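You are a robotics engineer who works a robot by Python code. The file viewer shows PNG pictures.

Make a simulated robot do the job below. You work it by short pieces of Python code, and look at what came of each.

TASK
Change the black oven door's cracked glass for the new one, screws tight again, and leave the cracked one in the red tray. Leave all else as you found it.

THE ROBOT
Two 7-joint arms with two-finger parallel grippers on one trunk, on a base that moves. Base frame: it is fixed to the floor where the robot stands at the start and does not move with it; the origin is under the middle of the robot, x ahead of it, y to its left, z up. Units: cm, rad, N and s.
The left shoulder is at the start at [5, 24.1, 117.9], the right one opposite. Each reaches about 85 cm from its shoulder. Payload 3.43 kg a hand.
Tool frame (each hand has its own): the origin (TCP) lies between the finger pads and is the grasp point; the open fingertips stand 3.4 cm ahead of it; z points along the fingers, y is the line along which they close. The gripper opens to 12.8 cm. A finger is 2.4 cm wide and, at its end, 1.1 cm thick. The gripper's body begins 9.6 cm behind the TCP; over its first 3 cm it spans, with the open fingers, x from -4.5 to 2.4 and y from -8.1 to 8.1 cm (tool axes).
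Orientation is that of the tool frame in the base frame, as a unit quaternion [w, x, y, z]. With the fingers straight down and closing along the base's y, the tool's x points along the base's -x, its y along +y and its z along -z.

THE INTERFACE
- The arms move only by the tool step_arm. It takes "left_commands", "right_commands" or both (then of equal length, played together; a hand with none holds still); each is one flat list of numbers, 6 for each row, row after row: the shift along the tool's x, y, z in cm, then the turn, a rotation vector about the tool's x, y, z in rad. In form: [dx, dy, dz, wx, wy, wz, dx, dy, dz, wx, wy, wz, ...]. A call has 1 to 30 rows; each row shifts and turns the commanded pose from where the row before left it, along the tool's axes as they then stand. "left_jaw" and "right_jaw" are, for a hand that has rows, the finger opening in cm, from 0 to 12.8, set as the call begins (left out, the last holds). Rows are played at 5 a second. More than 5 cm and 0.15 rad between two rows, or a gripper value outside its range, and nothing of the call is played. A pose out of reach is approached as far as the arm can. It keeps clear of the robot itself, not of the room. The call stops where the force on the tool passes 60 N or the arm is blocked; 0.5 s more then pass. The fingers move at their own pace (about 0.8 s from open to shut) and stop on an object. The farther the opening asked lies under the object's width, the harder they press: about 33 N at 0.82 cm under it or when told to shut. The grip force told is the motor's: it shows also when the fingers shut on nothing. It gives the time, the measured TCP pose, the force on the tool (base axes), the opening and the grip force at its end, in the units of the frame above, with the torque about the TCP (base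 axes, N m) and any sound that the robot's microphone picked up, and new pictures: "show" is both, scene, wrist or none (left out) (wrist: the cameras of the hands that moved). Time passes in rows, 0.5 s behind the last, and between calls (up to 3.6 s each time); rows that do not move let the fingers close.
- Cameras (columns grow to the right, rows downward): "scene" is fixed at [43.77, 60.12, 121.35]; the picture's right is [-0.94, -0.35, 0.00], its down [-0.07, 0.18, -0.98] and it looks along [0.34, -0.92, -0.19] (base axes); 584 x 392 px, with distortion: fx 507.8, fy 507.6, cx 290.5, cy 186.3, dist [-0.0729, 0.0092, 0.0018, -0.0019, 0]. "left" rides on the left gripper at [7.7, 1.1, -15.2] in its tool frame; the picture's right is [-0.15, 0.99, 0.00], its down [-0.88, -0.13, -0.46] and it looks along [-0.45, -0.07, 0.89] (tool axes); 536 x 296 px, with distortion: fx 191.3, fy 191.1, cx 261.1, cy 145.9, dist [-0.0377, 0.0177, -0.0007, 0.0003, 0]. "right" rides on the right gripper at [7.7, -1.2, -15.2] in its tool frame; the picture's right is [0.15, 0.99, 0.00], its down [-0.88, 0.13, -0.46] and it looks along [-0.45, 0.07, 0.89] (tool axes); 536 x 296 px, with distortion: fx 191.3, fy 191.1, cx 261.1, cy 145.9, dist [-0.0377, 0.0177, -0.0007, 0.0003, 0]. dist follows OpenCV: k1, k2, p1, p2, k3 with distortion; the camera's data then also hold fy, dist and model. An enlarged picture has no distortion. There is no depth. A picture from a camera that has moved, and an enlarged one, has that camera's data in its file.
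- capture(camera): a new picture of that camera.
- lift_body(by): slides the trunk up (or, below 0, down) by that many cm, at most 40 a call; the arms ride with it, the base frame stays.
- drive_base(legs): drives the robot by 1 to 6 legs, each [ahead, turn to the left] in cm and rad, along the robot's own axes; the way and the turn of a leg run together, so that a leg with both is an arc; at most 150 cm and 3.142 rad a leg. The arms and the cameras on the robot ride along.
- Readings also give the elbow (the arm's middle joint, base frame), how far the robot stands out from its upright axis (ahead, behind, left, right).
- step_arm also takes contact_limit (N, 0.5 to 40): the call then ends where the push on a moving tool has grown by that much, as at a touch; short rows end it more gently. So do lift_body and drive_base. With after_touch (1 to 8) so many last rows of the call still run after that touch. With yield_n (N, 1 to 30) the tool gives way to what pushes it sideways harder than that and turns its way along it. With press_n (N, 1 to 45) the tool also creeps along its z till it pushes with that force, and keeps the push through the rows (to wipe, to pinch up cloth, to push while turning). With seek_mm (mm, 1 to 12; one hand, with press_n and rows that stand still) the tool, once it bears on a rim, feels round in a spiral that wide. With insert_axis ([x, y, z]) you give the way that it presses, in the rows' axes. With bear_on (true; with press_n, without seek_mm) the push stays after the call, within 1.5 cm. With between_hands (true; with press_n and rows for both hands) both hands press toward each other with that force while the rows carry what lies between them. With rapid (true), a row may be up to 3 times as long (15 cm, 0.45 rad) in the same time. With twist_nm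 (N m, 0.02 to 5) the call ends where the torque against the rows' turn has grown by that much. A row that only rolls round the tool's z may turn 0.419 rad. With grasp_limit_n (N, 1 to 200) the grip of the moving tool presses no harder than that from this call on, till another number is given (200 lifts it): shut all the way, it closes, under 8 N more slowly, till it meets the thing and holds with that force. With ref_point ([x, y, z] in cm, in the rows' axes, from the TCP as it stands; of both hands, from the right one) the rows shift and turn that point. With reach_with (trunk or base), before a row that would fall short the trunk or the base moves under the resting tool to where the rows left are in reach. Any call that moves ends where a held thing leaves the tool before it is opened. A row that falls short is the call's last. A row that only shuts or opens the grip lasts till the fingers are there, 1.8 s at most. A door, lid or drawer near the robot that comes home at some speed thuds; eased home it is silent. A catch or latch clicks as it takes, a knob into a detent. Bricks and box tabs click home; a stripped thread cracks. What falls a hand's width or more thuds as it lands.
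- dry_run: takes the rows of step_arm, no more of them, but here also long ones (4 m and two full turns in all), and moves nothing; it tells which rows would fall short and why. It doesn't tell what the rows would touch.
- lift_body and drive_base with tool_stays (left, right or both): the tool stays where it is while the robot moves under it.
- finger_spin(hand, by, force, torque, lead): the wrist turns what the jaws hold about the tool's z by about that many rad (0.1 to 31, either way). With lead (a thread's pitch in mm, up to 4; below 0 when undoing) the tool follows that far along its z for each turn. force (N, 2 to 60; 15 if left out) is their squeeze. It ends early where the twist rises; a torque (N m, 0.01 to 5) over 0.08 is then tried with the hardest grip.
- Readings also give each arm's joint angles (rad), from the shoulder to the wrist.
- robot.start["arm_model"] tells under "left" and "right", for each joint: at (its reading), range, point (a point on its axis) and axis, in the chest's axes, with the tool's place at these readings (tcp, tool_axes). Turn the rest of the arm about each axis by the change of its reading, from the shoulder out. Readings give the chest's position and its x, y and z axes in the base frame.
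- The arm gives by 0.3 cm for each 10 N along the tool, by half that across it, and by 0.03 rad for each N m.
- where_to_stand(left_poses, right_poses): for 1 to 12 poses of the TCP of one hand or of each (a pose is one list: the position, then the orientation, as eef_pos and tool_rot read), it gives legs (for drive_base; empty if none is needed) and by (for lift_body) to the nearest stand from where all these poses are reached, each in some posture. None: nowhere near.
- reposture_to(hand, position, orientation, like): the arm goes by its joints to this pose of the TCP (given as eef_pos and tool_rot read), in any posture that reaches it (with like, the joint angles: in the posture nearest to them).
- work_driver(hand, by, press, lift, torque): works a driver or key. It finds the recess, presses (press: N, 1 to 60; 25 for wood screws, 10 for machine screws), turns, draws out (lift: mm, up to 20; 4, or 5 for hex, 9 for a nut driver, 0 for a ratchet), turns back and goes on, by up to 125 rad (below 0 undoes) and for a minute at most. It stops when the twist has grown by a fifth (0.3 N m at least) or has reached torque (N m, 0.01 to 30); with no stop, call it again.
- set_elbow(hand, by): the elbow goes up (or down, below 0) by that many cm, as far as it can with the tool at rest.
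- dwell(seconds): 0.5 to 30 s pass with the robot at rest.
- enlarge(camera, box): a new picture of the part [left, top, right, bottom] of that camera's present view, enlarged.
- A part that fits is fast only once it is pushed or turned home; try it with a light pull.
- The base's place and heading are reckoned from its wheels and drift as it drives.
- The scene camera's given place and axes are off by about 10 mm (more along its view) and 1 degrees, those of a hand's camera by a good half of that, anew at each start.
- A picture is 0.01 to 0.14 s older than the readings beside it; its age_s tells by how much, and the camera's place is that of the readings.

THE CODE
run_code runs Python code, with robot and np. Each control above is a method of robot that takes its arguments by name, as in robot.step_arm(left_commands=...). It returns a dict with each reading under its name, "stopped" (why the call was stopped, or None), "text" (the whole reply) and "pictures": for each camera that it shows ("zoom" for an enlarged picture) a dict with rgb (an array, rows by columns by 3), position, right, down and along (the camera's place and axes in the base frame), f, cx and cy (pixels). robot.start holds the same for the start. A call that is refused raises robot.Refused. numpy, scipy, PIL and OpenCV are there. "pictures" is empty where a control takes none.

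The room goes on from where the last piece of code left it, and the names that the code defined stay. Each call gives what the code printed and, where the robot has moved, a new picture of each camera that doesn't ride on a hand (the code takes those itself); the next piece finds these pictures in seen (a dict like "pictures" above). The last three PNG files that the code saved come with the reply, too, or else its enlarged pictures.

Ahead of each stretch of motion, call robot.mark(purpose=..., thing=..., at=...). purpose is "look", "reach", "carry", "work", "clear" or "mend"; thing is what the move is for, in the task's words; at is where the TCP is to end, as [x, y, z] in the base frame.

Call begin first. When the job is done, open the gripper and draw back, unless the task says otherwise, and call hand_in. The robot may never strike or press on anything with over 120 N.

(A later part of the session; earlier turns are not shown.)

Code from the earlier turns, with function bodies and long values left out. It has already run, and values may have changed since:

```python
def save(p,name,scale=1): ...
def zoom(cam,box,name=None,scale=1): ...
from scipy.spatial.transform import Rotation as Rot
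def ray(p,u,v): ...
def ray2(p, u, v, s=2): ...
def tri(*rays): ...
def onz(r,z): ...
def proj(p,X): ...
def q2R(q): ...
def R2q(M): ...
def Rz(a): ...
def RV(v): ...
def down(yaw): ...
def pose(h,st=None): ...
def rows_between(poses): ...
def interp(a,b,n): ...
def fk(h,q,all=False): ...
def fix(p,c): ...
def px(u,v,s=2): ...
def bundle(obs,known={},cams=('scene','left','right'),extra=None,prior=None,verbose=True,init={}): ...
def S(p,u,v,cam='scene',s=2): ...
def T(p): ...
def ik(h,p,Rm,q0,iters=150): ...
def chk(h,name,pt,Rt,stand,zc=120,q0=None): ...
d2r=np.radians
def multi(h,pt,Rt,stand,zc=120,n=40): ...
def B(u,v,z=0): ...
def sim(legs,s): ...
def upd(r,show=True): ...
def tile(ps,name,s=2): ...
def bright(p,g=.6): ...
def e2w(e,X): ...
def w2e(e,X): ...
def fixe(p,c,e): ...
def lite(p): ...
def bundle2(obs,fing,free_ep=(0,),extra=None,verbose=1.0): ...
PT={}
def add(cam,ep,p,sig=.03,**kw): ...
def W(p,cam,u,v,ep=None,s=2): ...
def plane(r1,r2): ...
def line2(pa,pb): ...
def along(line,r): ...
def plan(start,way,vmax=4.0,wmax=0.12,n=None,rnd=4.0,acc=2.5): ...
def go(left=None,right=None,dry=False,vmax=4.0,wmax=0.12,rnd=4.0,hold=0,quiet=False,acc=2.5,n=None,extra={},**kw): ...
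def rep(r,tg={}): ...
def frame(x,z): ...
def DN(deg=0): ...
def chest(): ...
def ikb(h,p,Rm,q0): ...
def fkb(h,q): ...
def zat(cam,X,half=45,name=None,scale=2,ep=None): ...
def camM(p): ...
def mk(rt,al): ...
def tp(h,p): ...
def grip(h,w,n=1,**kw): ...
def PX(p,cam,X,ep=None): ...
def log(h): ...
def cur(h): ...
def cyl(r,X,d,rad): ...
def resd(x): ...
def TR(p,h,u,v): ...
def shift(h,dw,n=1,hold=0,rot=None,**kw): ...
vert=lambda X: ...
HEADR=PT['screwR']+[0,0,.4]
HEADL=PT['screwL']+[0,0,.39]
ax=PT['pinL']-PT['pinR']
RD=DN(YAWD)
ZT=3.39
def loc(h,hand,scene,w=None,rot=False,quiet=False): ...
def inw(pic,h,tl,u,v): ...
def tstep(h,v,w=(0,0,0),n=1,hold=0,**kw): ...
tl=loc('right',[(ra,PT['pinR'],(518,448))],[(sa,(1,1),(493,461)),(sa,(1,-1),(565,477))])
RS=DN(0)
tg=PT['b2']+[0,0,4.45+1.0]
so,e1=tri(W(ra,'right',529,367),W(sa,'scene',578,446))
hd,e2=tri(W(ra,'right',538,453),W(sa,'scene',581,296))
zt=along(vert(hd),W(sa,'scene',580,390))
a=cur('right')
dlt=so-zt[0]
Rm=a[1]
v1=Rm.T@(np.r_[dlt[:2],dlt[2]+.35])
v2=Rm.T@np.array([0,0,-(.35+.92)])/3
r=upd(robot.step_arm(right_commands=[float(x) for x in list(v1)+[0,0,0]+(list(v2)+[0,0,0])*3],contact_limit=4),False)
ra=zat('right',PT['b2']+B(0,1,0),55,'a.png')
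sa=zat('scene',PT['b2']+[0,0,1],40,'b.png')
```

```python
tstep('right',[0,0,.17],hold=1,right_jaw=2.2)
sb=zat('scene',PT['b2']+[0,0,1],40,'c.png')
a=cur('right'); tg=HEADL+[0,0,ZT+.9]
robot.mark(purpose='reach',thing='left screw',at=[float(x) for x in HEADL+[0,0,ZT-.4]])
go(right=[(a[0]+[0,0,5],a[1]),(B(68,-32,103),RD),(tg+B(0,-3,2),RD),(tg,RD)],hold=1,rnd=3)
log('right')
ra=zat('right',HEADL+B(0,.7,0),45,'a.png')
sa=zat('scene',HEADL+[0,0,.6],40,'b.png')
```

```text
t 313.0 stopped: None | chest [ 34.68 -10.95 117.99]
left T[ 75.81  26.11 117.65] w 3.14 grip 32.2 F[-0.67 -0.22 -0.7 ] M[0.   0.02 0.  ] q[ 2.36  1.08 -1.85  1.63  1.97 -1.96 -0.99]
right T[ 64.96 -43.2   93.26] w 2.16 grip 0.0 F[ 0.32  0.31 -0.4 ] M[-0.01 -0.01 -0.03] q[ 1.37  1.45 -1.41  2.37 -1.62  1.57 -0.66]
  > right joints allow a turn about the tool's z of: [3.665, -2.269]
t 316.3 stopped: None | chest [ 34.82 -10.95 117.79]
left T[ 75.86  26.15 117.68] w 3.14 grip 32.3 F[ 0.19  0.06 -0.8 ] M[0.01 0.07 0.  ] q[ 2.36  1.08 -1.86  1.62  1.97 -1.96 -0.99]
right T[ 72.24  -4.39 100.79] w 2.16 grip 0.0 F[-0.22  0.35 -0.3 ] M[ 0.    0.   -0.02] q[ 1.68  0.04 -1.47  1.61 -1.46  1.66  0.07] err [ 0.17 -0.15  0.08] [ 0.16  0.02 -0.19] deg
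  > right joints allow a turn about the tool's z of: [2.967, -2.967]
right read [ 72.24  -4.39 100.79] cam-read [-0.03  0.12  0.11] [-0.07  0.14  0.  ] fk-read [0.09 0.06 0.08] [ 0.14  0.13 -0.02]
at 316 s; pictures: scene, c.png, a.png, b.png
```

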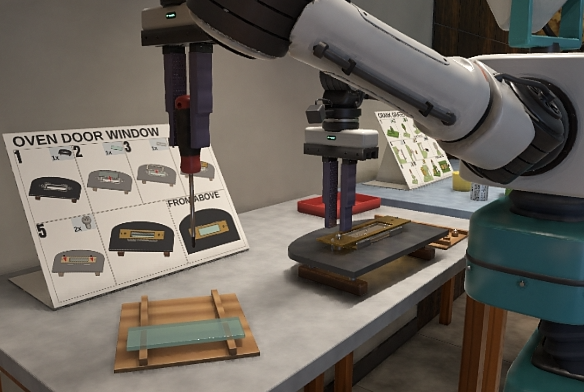

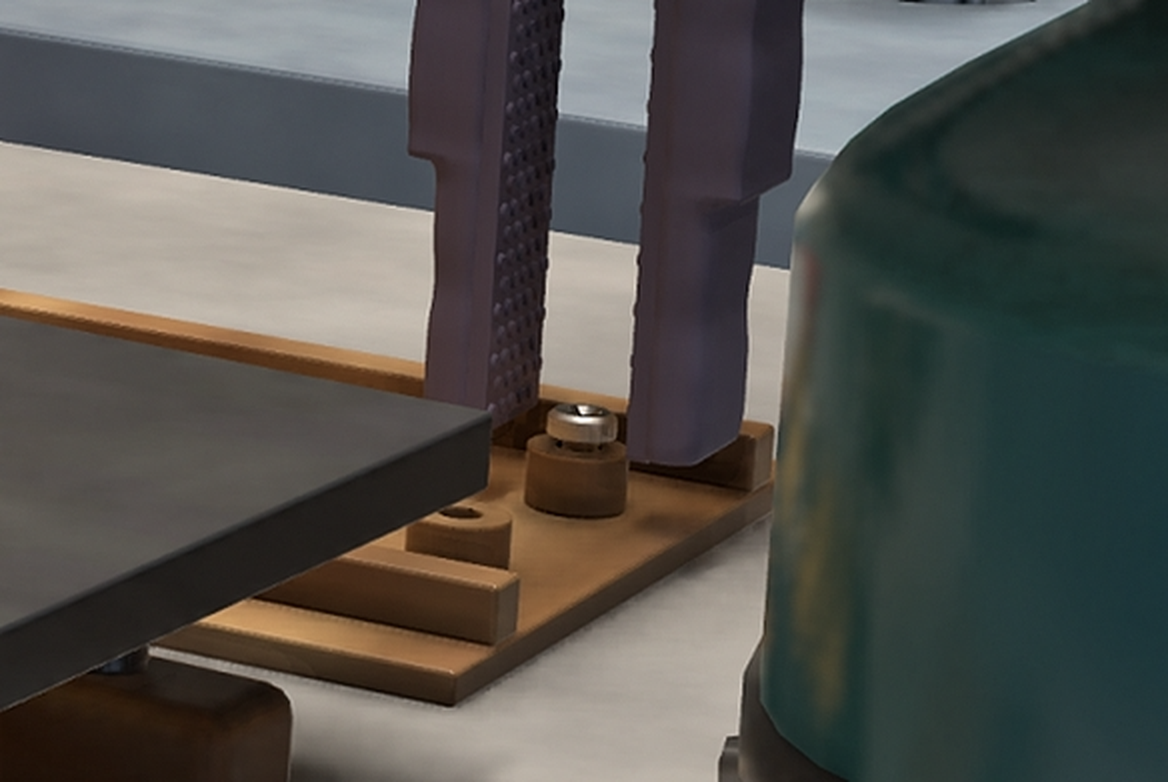

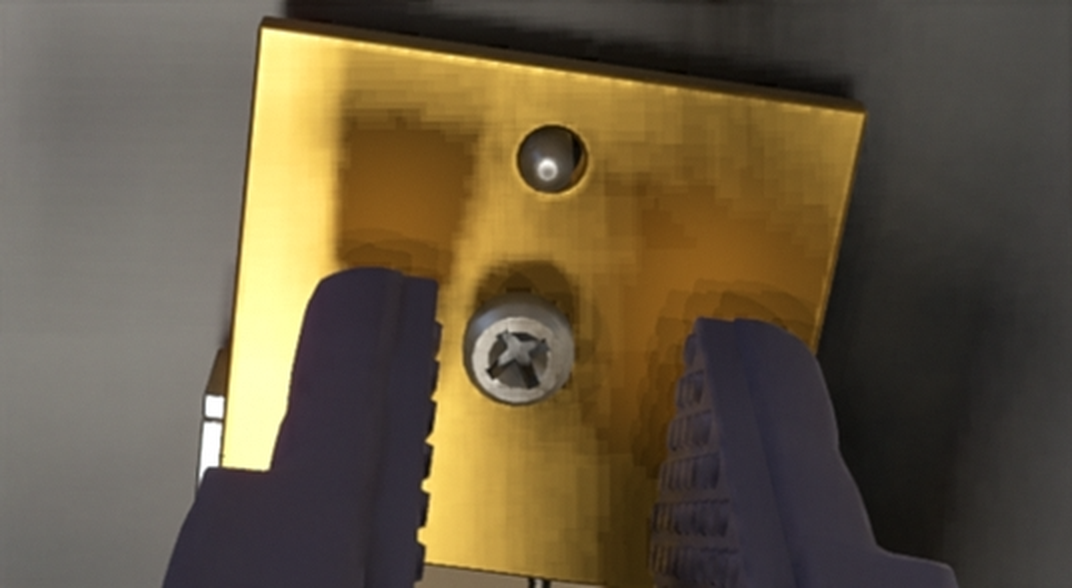

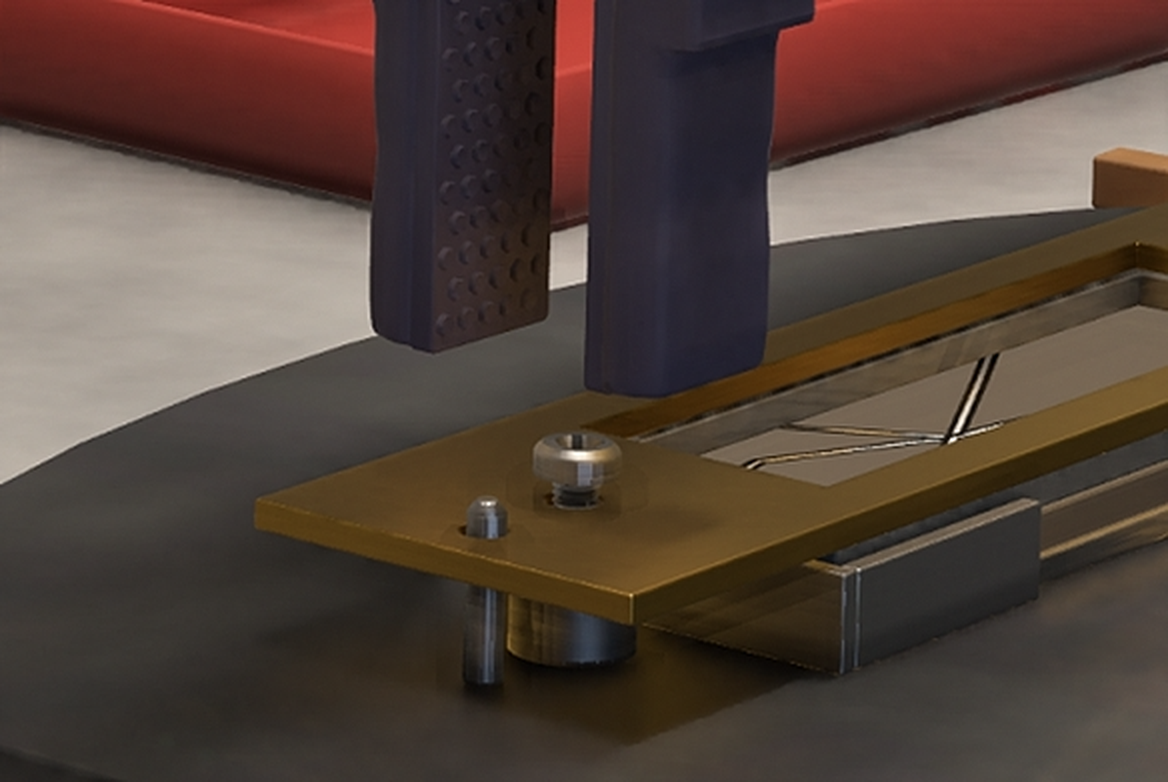

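```python
tl=loc('right',[(ra,PT['pinL'],(547,169))],[(sa,(1,1),(433,353)),(sa,(-1,1),(548,319)),(sa,(1,-1),(585,390))])
hd,e=tri(inw(ra,'right',tl,518,359),W(sa,'scene',577,440)); ht=tl[1].T@(hd-tl[0]); print(T(tl[0]),'head',T(hd),e,'in tool',ht)
raL,tlL=ra,tl
tstep('right',ht-[0,0,2.98],n=2)
grip('right',0,grasp_limit_n=18)
robot.mark(purpose='carry',thing='left screw',at=[float(x) for x in PT['b1']+[0,0,3.6]])
r=tstep('right',[0,0,-1.8],n=3,contact_limit=6)
ra=zat('right',cur('right')[0]-[0,0,3.2],45,'a.png')
sa=zat('scene',HEADL+[0,0,1.2],40,'b.png')
```

```text
loc shift [ 0.11 -0.01  0.01] [ 0.   -0.01  0.02] res mm 0.27729286473026826
[ 72.34  -4.34 100.85] head [72.06 -4.22 96.43] [0. 0.] in tool [ 0.09 -0.28  4.42]
t 317.2 stopped: None | chest [ 34.81 -10.94 117.79]
left T[ 75.86  26.17 117.68] w 3.14 grip 33.1 F[ 0.31 -0.32 -0.2 ] M[ 0.01 -0.02  0.02] q[ 2.36  1.08 -1.86  1.62  1.97 -1.96 -0.99]
right T[71.84 -4.29 99.43] w 2.16 grip 0.1 F[-0.04 -0.85 -0.5 ] M[0.02 0.04 0.  ] q[ 1.66  0.04 -1.49  1.63 -1.48  1.64  0.09]
  > right joints allow a turn about the tool's z of: [2.967, -2.967]
t 318.3 stopped: None | chest [ 34.85 -10.95 117.79]
left T[ 75.89  26.15 117.66] w 3.14 grip 32.6 F[ 0.19  0.06 -1.1 ] M[ 0.01 -0.01  0.  ] q[ 2.36  1.08 -1.86  1.62  1.97 -1.96 -0.99]
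right T[71.89 -4.31 99.4 ] w 0.98 grip 17.0 F[ 3.16 -0.66  0.4 ] M[-0.   -0.05 -0.03] q[ 1.66  0.04 -1.49  1.63 -1.48  1.64  0.09]
  > right joints allow a turn about the tool's z of: [2.967, -2.967]
t 319.5 stopped: None | chest [ 34.81 -10.94 117.79]
left T[ 75.85  26.16 117.68] w 3.14 grip 32.9 F[-0.86 -0.28 -0.6 ] M[-0.02 -0.01 -0.01] q[ 2.36  1.08 -1.86  1.62  1.97 -1.96 -0.99]
right T[ 72.03  -4.35 100.94] w 0.98 grip 17.6 F[-0.01 -0.95 -0.7 ] M[0.02 0.02 0.  ] q[ 1.68  0.04 -1.47  1.62 -1.45  1.67  0.09]
  > right joints allow a turn about the tool's z of: [2.967, -2.967]
at 319 s; pictures: scene, a.png, b.png
```

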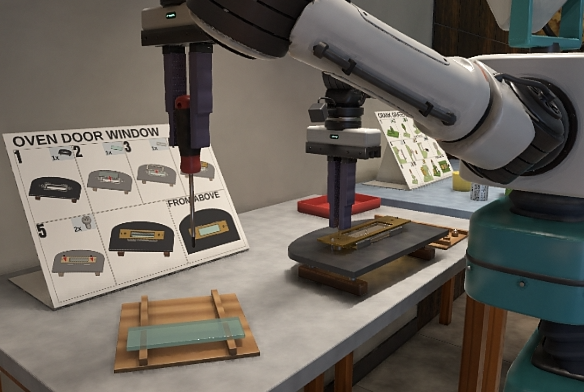

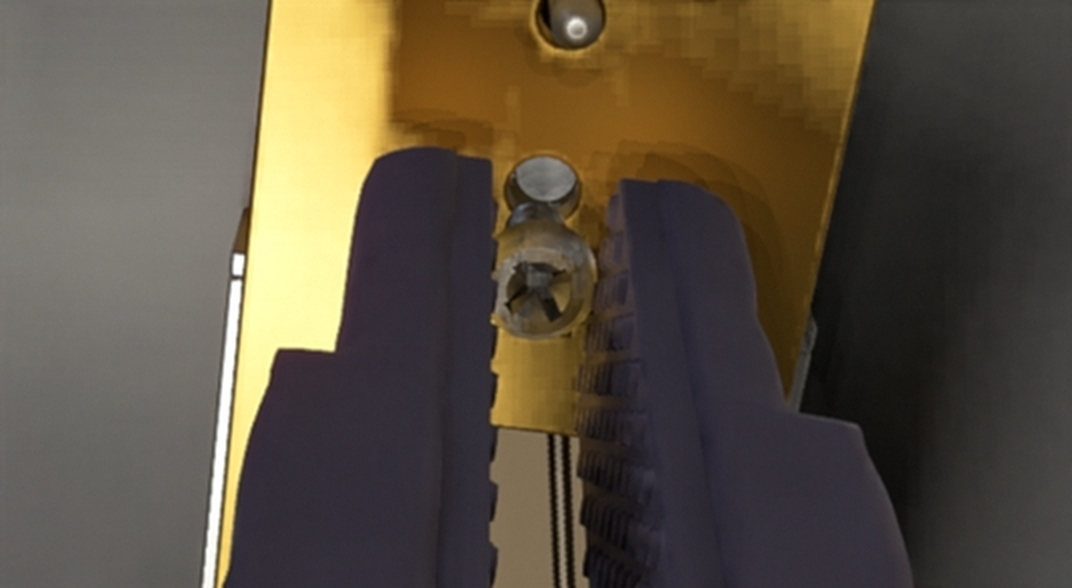

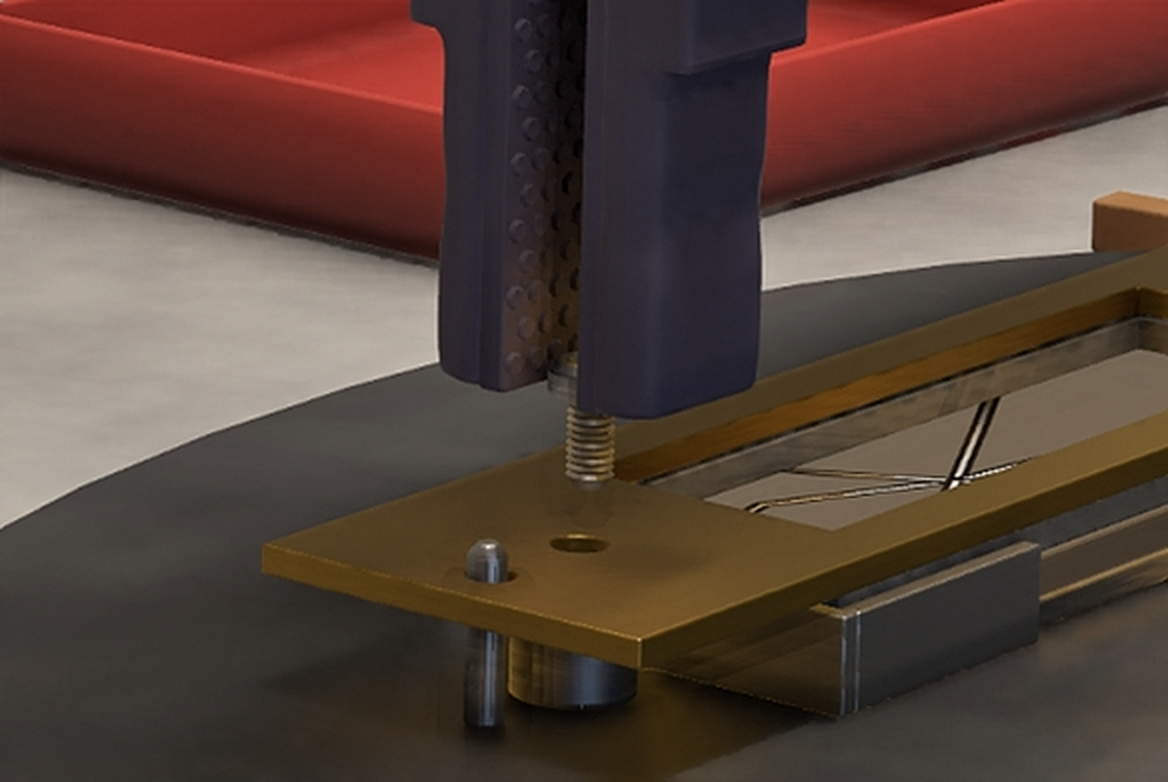

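```python
tg=PT['b1']+[0,0,4.55+1.0]
go(right=[(B(71.5,-9,102.5),RD),(B(67.5,-31,102),RD),(tg+B(0,.3,3),RS),(tg,RS)],hold=1,rnd=3)
log('right')
ra=zat('right',PT['b1']+B(0,0,0),45,'a.png')
sa=zat('scene',PT['b1']+[0,0,1],40,'b.png')
```

```text
t 322.2 stopped: None | chest [ 34.84 -10.9  117.81]
left T[ 75.86  26.16 117.67] w 3.14 grip 32.4 F[-0.41  0.29 -0.6 ] M[ 0.   -0.01  0.01] q[ 2.36  1.08 -1.86  1.62  1.97 -1.96 -0.99]
right T[ 65.02 -38.53  95.37] w 0.98 grip 17.7 F[0.19 0.06 0.3 ] M[-0.04  0.04 -0.01] q[ 1.47  1.3  -1.41  2.41 -1.54  1.63 -0.47] err [-0.05 -0.38  0.07] [ 0.09 -0.07  0.34] deg
  > right joints allow a turn about the tool's z of: [3.316, -2.443]
right read [ 65.02 -38.53  95.37] cam-read [0.08 0.27 0.16] [-0.05  0.18 -0.  ] fk-read [0.03 0.14 0.08] [0.06 0.21 0.05]
at 322 s; pictures: scene, a.png, b.png
```

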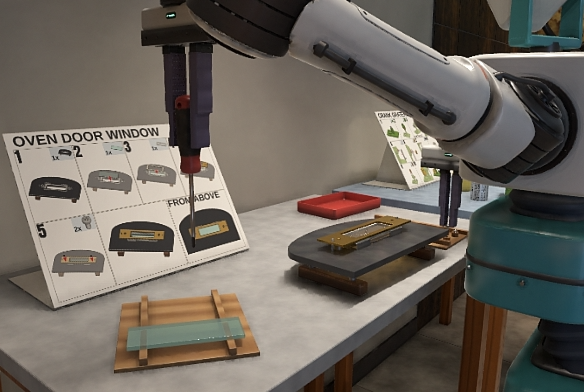

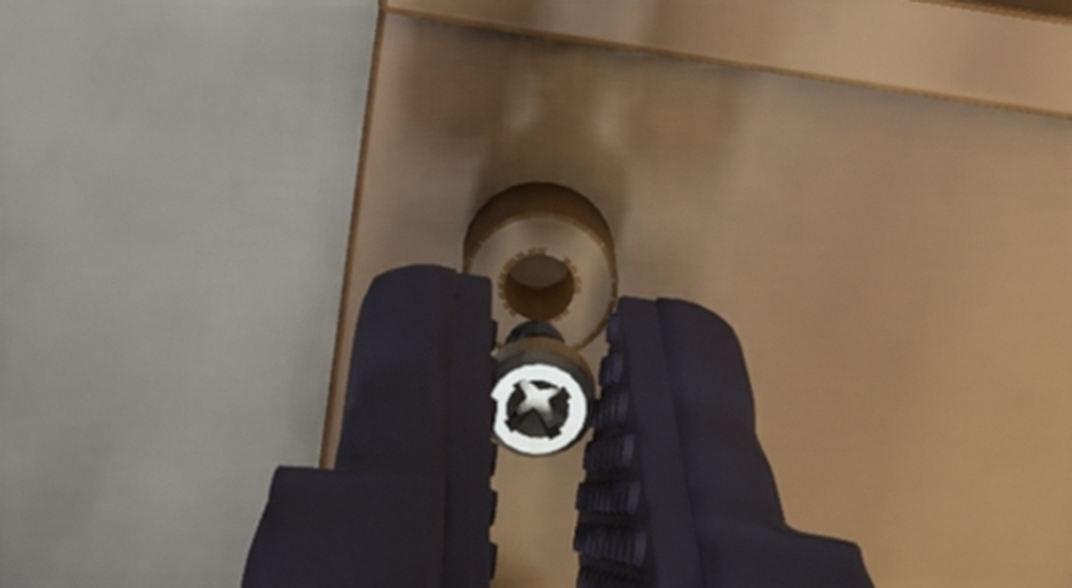

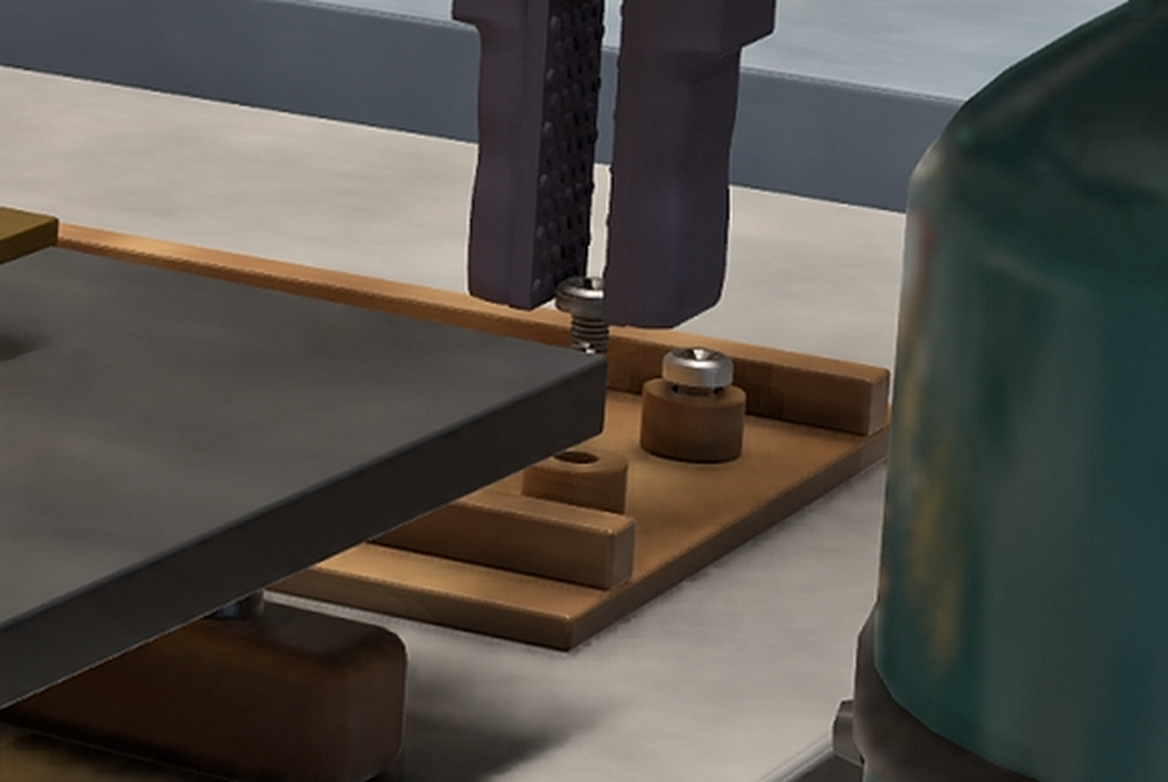

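```python
so,e1=tri(W(ra,'right',539,286),W(sa,'scene',577,457)); hd,e2=tri(W(ra,'right',539,409),W(sa,'scene',588,285))
tp_=hd+B(-.08,0,-1.57); dlt=so-tp_; print(T(so),e1,T(hd),e2,T(dlt))
Rm=cur('right')[1]; v1=Rm.T@(np.r_[dlt[:2],dlt[2]+.35]); v2=Rm.T@np.array([0,0,-(.35+.95)])/3
r=upd(robot.step_arm(right_commands=[float(x) for x in list(v1)+[0,0,0]+(list(v2)+[0,0,0])*3],contact_limit=4),False); rep(r)
ra=zat('right',PT['b1'],45,'a.png')
sa=zat('scene',PT['b1']+[0,0,1],40,'b.png')
```

```text
[ 65.05 -38.05  89.73] [0.07 0.07] [ 65.08 -38.17  92.49] [0.04 0.04] [ 0.06  0.12 -1.19]
t 323.6 stopped: stopped in row 4 (right hand): the force on the tool changed by as much as was asked; the commanded pose now lies on the row's line, as far along as the tool got | chest [ 34.83 -10.89 117.81]
left T[ 75.85  26.17 117.67] w 3.14 grip 32.4 F[-0.32  0.   -1.1 ] M[ 0.01 -0.02  0.02] q[ 2.36  1.08 -1.86  1.62  1.97 -1.96 -0.99]
right T[ 65.19 -38.24  94.18] w 0.98 grip 17.1 F[ 0.06 -0.19  1.1 ] M[ 0.    0.   -0.03] q[ 1.44  1.28 -1.42  2.41 -1.58  1.61 -0.46]
  > right joints allow a turn about the tool's z of: [3.316, -2.443]
  > stopped in row 4 (right hand): the force on the tool changed by as much as was asked; the commanded pose now lies on the row's line, as far along as the tool got
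at 324 s; pictures: scene, a.png, b.png
```

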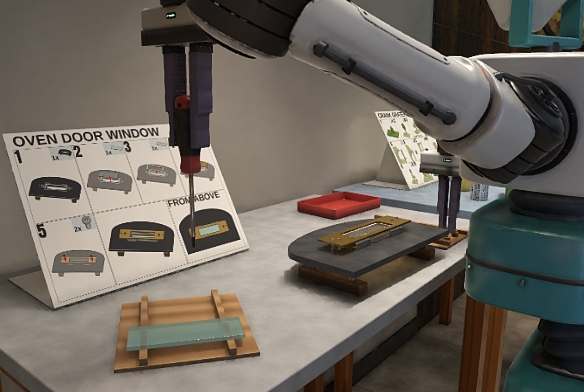

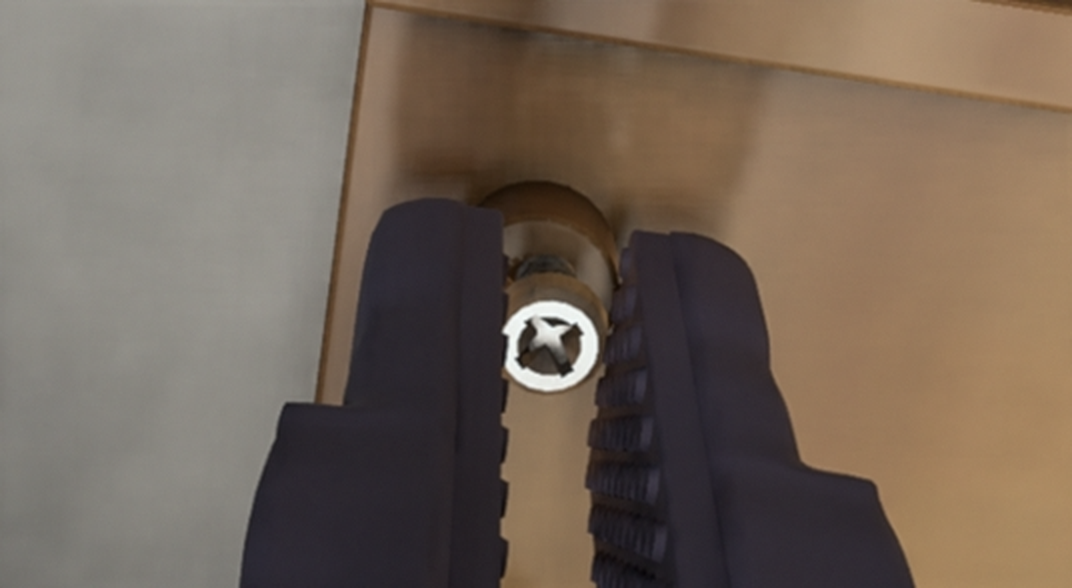

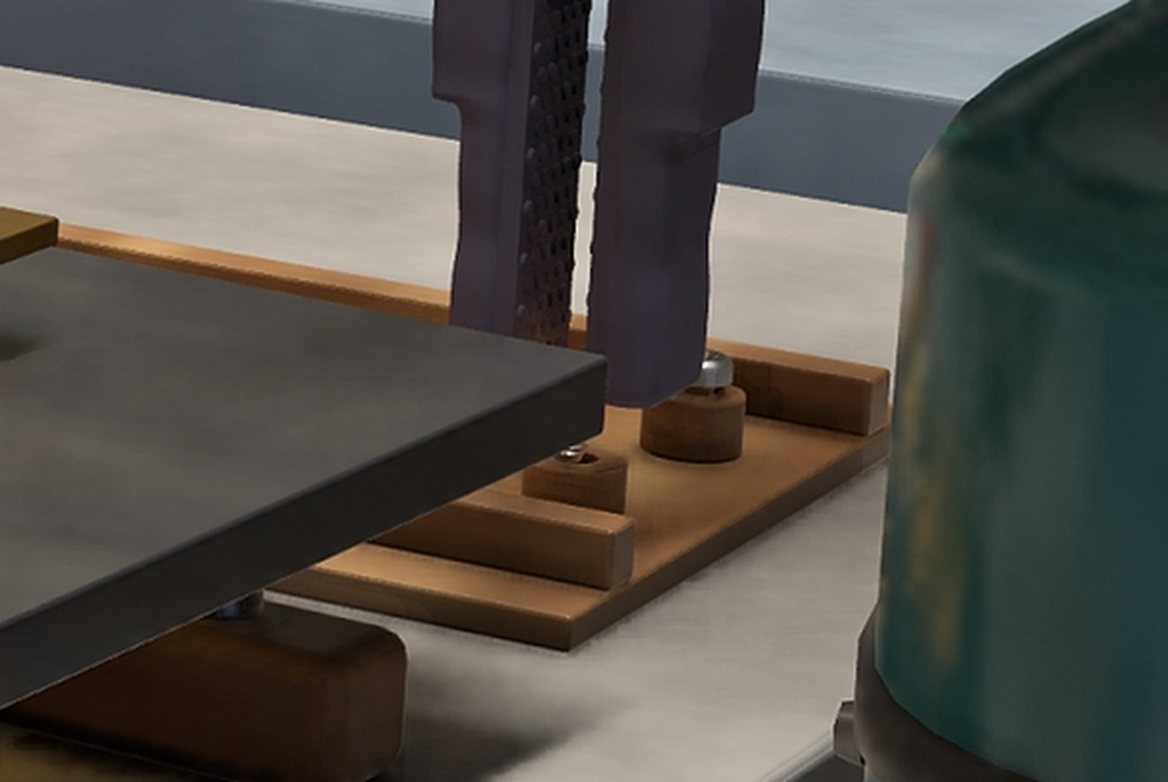

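```python
r=upd(robot.step_arm(right_commands=[-.13,-.08,-.05,0,0,0]+[0,0,0,0,0,0]+[0,0,.33,0,0,0]*3,contact_limit=4),False); rep(r)
ra=zat('right',PT['b1'],45,'a.png')
sa=zat('scene',PT['b1']+[0,0,1],40,'b.png')
```

```text
t 324.9 stopped: None | chest [ 34.84 -10.9  117.81]
left T[ 75.86  26.15 117.68] w 3.14 grip 33.0 F[ 0.    0.32 -1.1 ] M[-0.    0.01  0.01] q[ 2.36  1.08 -1.86  1.62  1.97 -1.96 -0.99]
right T[ 64.96 -38.26  93.32] w 0.98 grip 17.0 F[ 0.16 -0.16 -0.7 ] M[-0.01 -0.03  0.01] q[ 1.41  1.29 -1.44  2.41 -1.61  1.59 -0.46]
  > right joints allow a turn about the tool's z of: [3.316, -2.443]
at 325 s; pictures: scene, a.png, b.png
```

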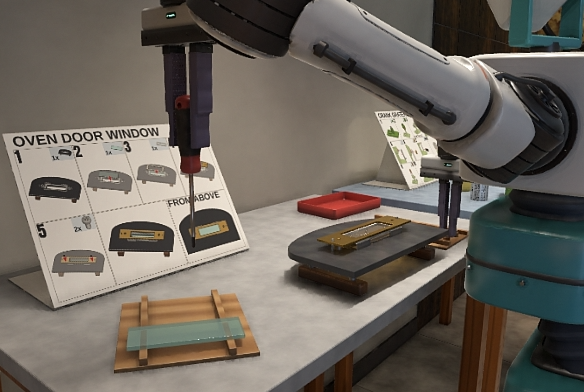

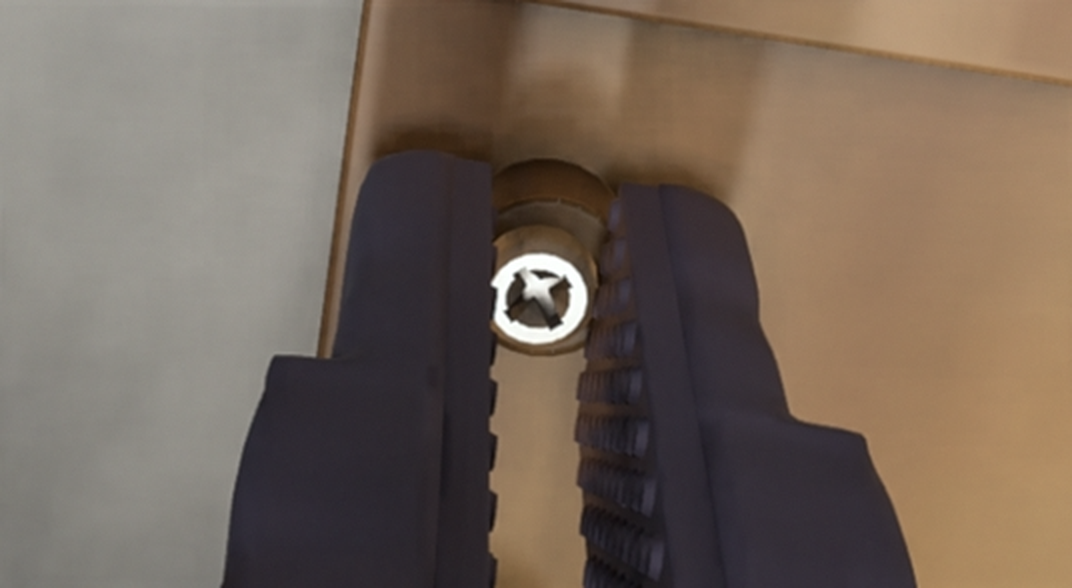

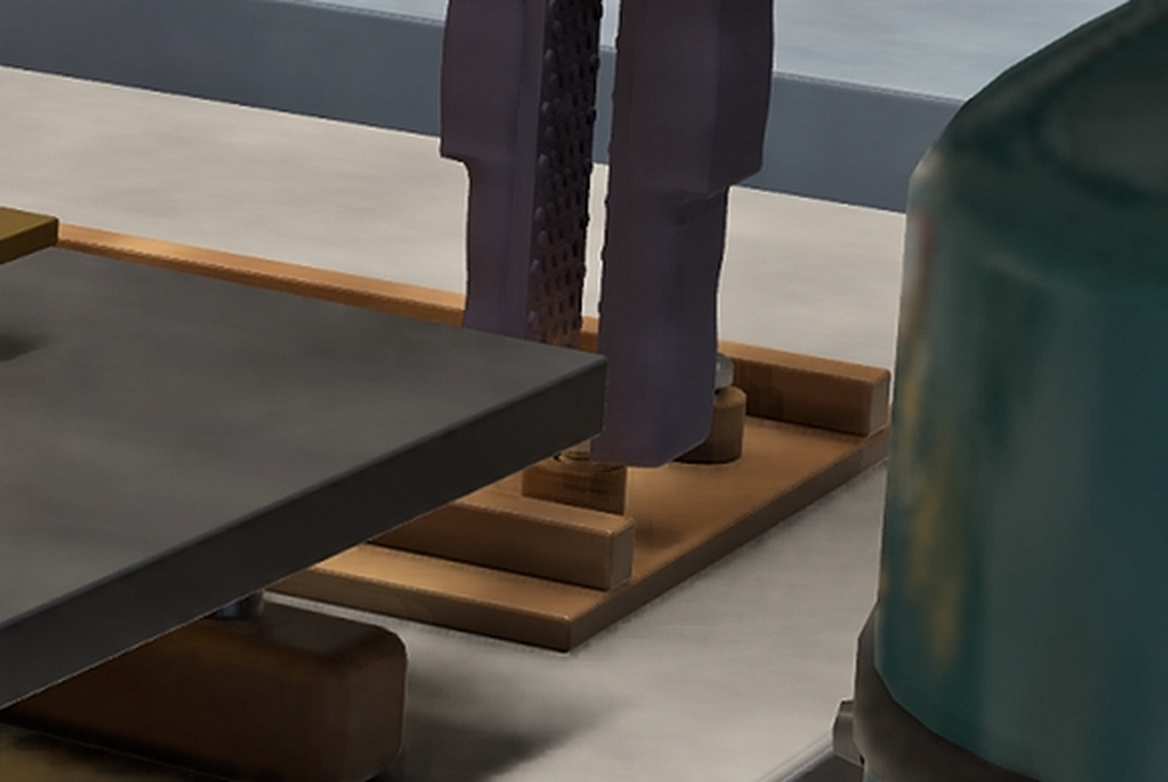

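```python
tstep('right',[0,0,.05],hold=1,right_jaw=2.2)
DC=(PT['pinL']+PT['pinR'])/2; DC[2]=95.67; print(T(DC))
a=cur('right'); tg=DC+[0,0,ZT+1.0]
robot.mark(purpose='reach',thing='brass retaining plate',at=[float(x) for x in DC+[0,0,ZT-.45]])
go(right=[(a[0]+[0,0,5],a[1]),(B(67,-31,103),RD),(tg+B(0,-3,2),RD),(tg,RD)],hold=1,rnd=3,right_jaw=7.4)
log('right')
ra=zat('right',DC+B(0,2,0),150,'a.png')
sa=zat('scene',DC+[0,0,.6],49,'b.png')
sb=zat('scene',PT['b1']+[0,0,1],40,'c.png')
```

```text
t 325.9 stopped: None | chest [ 34.84 -10.89 117.81]
left T[ 75.86  26.16 117.68] w 3.14 grip 32.8 F[-0.06  0.19 -0.5 ] M[ 0.02 -0.   -0.02] q[ 2.36  1.08 -1.86  1.62  1.97 -1.96 -0.99]
right T[ 64.96 -38.25  93.32] w 2.18 grip 0.1 F[ 0.12 -0.38 -0.1 ] M[0. 0. 0.] q[ 1.41  1.29 -1.44  2.41 -1.61  1.59 -0.46]
  > right joints allow a turn about the tool's z of: [3.316, -2.443]
[ 71.5  -13.41  95.67]
t 328.5 stopped: None | chest [ 34.77 -10.8  117.76]
left T[ 75.85  26.15 117.68] w 3.14 grip 32.8 F[-0.41 -0.34 -0.6 ] M[0.02 0.01 0.03] q[ 2.36  1.08 -1.86  1.62  1.97 -1.96 -0.99]
right T[ 71.63 -13.58  99.83] w 7.37 grip 0.1 F[-0.51 -0.38  0.9 ] M[ 0.02 -0.02  0.  ] q[ 1.61  0.33 -1.44  1.9  -1.49  1.7   0.07] err [ 0.13 -0.17 -0.23] [-0.07 -0.09 -0.19] deg
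  > right joints allow a turn about the tool's z of: [2.967, -2.967]
right read [ 71.63 -13.58  99.83] cam-read [-0.06  0.16  0.03] [-0.21 -0.07 -0.13] fk-read [-0.04  0.14 -0.08] [-0.07  0.01 -0.12]
at 328 s; pictures: scene, a.png, b.png, c.png
```

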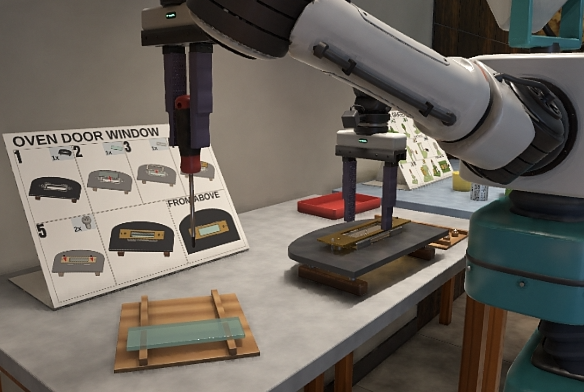

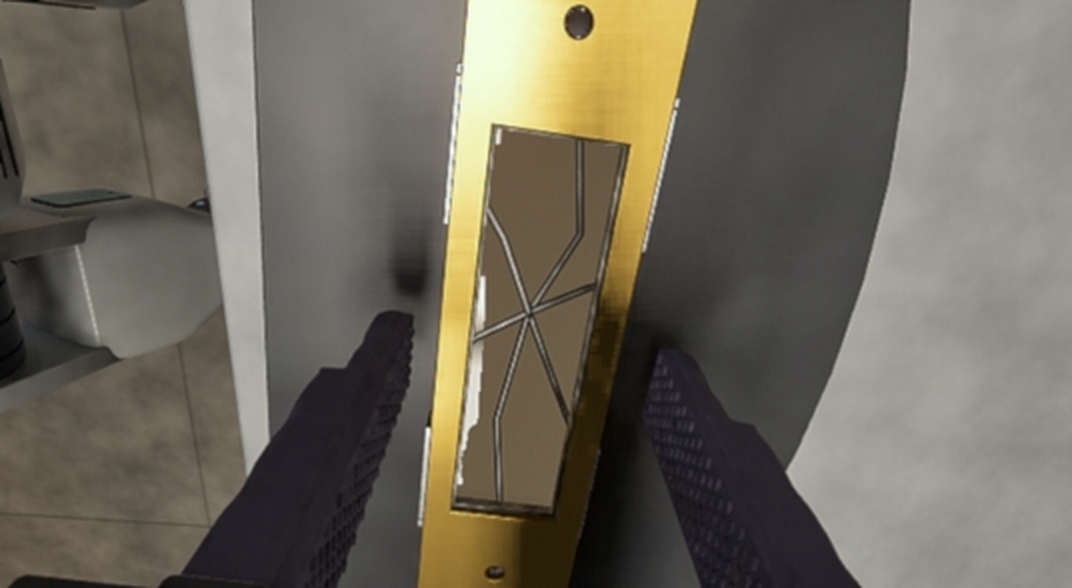

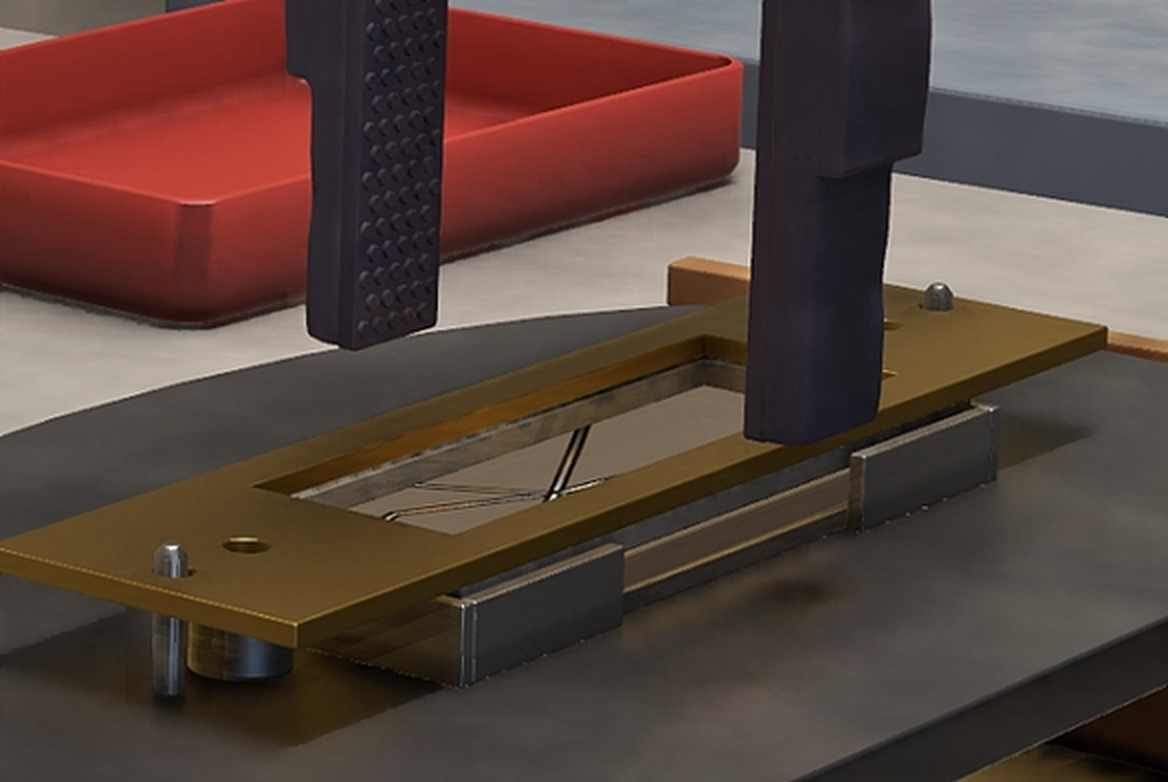

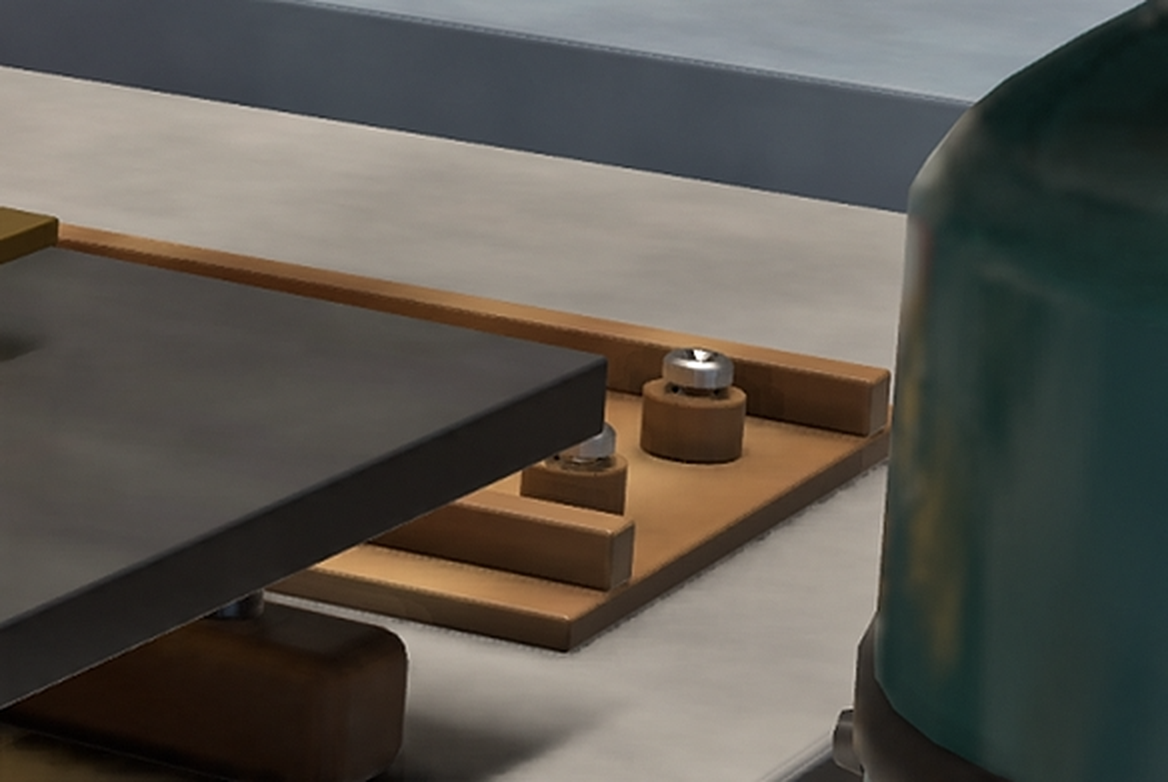

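```python
DX=ax/np.linalg.norm(ax); DX[2]=0; DX/=np.linalg.norm(DX); DY=np.array([DX[1],-DX[0],0])  # DX to the left along the plate, DY away from the robot
def D(X): v=np.array(X)-DC; return np.array([v@DX,v@DY,X[2]])
def DW(x,y,z): return np.r_[(DC+DX*x+DY*y)[:2],z]
tl=loc('right',[(ra,PT['crack'],(530,312))],[(sa,(1,1),(353,350)),(sa,(-1,1),(436,326)),(sa,(1,-1),(744,438))]); print(D(tl[0]))
sg=zat('scene',DW(0,-2.7,94.6),25,'a.png')
rc=zat('right',DW(8,0,95.3),70,'b.png'); rd=zat('right',DW(-7,0,95.3),55,'c.png')
```

```text
loc shift [ 0.04 -0.02 -0.05] [ 0.02 -0.02  0.02] res mm 0.42175717682072883
[-0.1   0.15 99.8 ]
at 328 s; pictures: a.png, b.png, c.png
```

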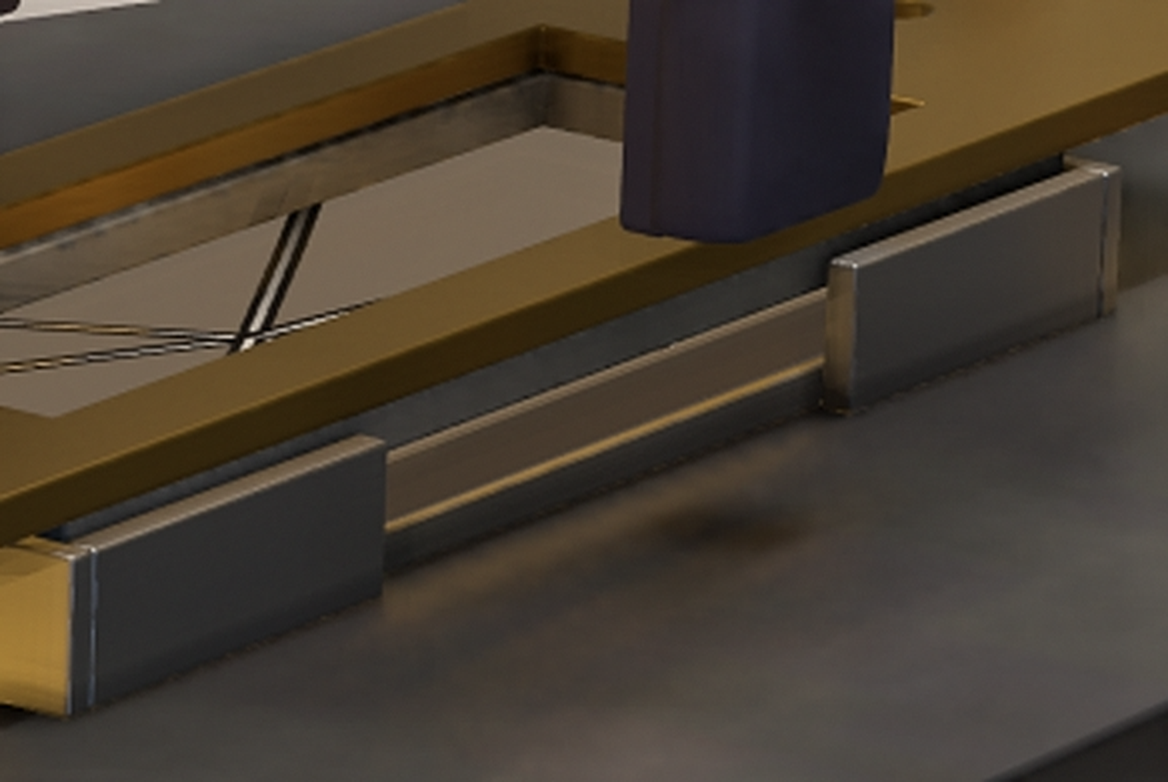

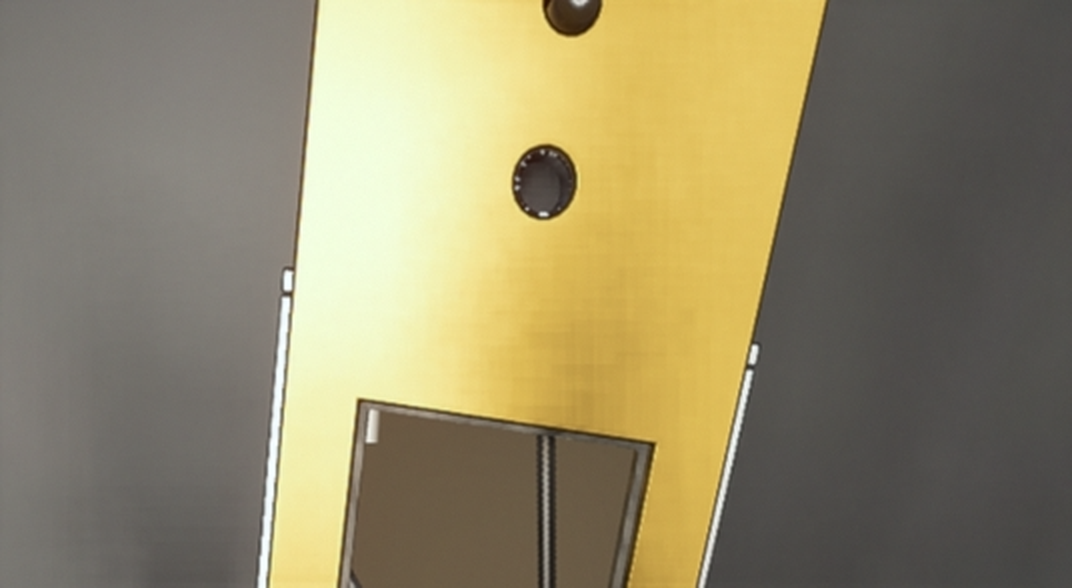

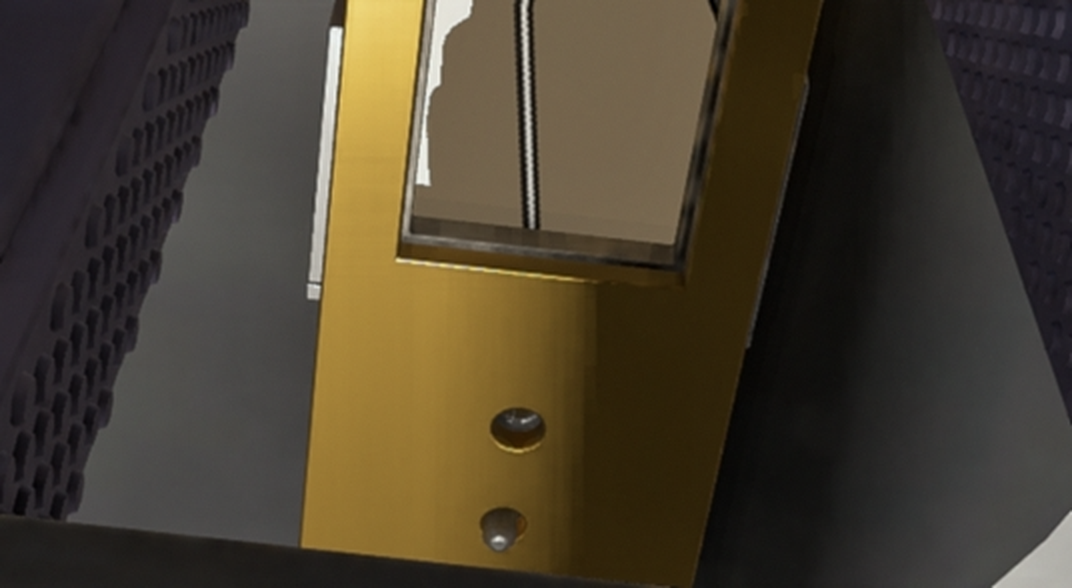

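```python
def ony(r,y):
    o_,d_=r; return D(o_+d_*((y-(o_-DC)@DY)/(d_@DY)))
for nm,uv,y in [('plate top',(600,273),-2.95),('plate bot',(600,315),-2.95),('gasket bot',(600,372),-2.62),('glass top',(600,381),-2.72),('glass bot',(600,443),-2.72),('ledge top',(600,451),-2.8),('door',(600,488),-2.8),('wall top',(385,441),-3.1),('wall bot',(381,594),-3.1),('wall2 top',(857,266),-3.1),('wall2 bot',(853,410),-3.1)]:
    print(nm,ony(W(sg,'scene',*uv),y))
for nm,pic,uv,z in [('holeL',rc,(544,181),95.67),('holeR',rd,(518,430),95.67),('win',rc,(358,399),95.67),('win',rc,(656,443),95.67),('win',rd,(396,260),95.67),('win',rd,(685,285),95.67),('edge',rc,(316,10),95.67),('edge',rd,(301,545),95.67),('edge',rc,(826,5),95.67),('edge',rd,(693,580),95.67),('wall',rc,(283,268),95.1),('wall',rc,(760,344),95.1),('wall',rd,(307,298),95.1),('pinR',rd,(499,541),96.03),('pinL',rc,(578,0),96.03)]:
    print(nm,D(onz(inw(pic,'right',tl,*uv),z)))
print(np.degrees(Rot.from_matrix(tl[1].T@RD).as_rotvec()))
```

```text
plate top [ 0.24 -2.95 95.73]
plate bot [ 0.21 -2.95 95.37]
gasket bot [-0.36 -2.62 94.71]
glass top [-0.2  -2.72 94.68]
glass bot [-0.24 -2.72 94.15]
ledge top [-0.12 -2.8  94.12]
door [-0.15 -2.8  93.81]
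wall top [ 3.55 -3.1  95.06]
wall bot [ 3.51 -3.1  93.79]
wall2 top [-3.52 -3.1  95.06]
wall2 bot [-3.56 -3.1  93.8 ]
holeL [ 9.15 -0.04 95.67]
holeR [-9.14  0.08 95.67]
win [ 6.48 -1.93 95.67]
win [ 6.51  1.91 95.67]
win [-6.5  -1.86 95.67]
win [-6.36  1.96 95.67]
edge [10.43 -2.89 95.67]
edge [-11.72  -2.74  95.67]
edge [11.3   2.8  95.67]
edge [-11.59   2.95  95.67]
wall [ 7.8  -3.06 95.1 ]
wall [ 7.81  3.06 95.1 ]
wall [-7.74 -3.02 95.1 ]
pinR [-10.88   0.04  96.03]
pinL [10.89 -0.01 96.03]
[ 0.16  0.15 -0.23]
at 328 s; pictures: none, as the robot has not moved
```

```python
shift('right',DW(0,.02,98.6)-tl[0],n=2,rot=[0,0,d2r(.1)])
grip('right',0,grasp_limit_n=25)
sa=zat('scene',DC+[0,0,.6],49,'a.png')
rc=zat('right',DW(9,0,95.3),70,'b.png'); rd=zat('right',DW(-7,0,95.3),55,'c.png')
```

```text
t 329.3 stopped: None | chest [ 34.77 -10.79 117.76]
left T[ 75.85  26.16 117.68] w 3.14 grip 32.3 F[ 0.35 -0.1  -0.9 ] M[0.   0.   0.02] q[ 2.36  1.08 -1.86  1.62  1.97 -1.96 -0.99]
right T[ 71.32 -13.32  98.68] w 7.37 grip 0.0 F[-0.1  -0.35 -0.2 ] M[-0.01 -0.03 -0.02] q[ 1.6   0.33 -1.45  1.91 -1.51  1.69  0.08]
  > right joints allow a turn about the tool's z of: [2.967, -2.967]
t 330.2 stopped: None | chest [ 34.78 -10.8  117.76]
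left T[ 75.85  26.16 117.68] w 3.14 grip 33.5 F[ 0.32 -0.   -1.4 ] M[ 0.01 -0.02  0.01] q[ 2.36  1.08 -1.86  1.62  1.97 -1.96 -0.99]
right T[ 71.36 -13.32  98.67] w 5.78 grip 16.2 F[-0.41 -0.34  0.4 ] M[-0.01 -0.03  0.04] q[ 1.59  0.33 -1.45  1.9  -1.51  1.69  0.07]
  > right joints allow a turn about the tool's z of: [2.967, -2.967]
at 330 s; pictures: scene, a.png, b.png, c.png
```

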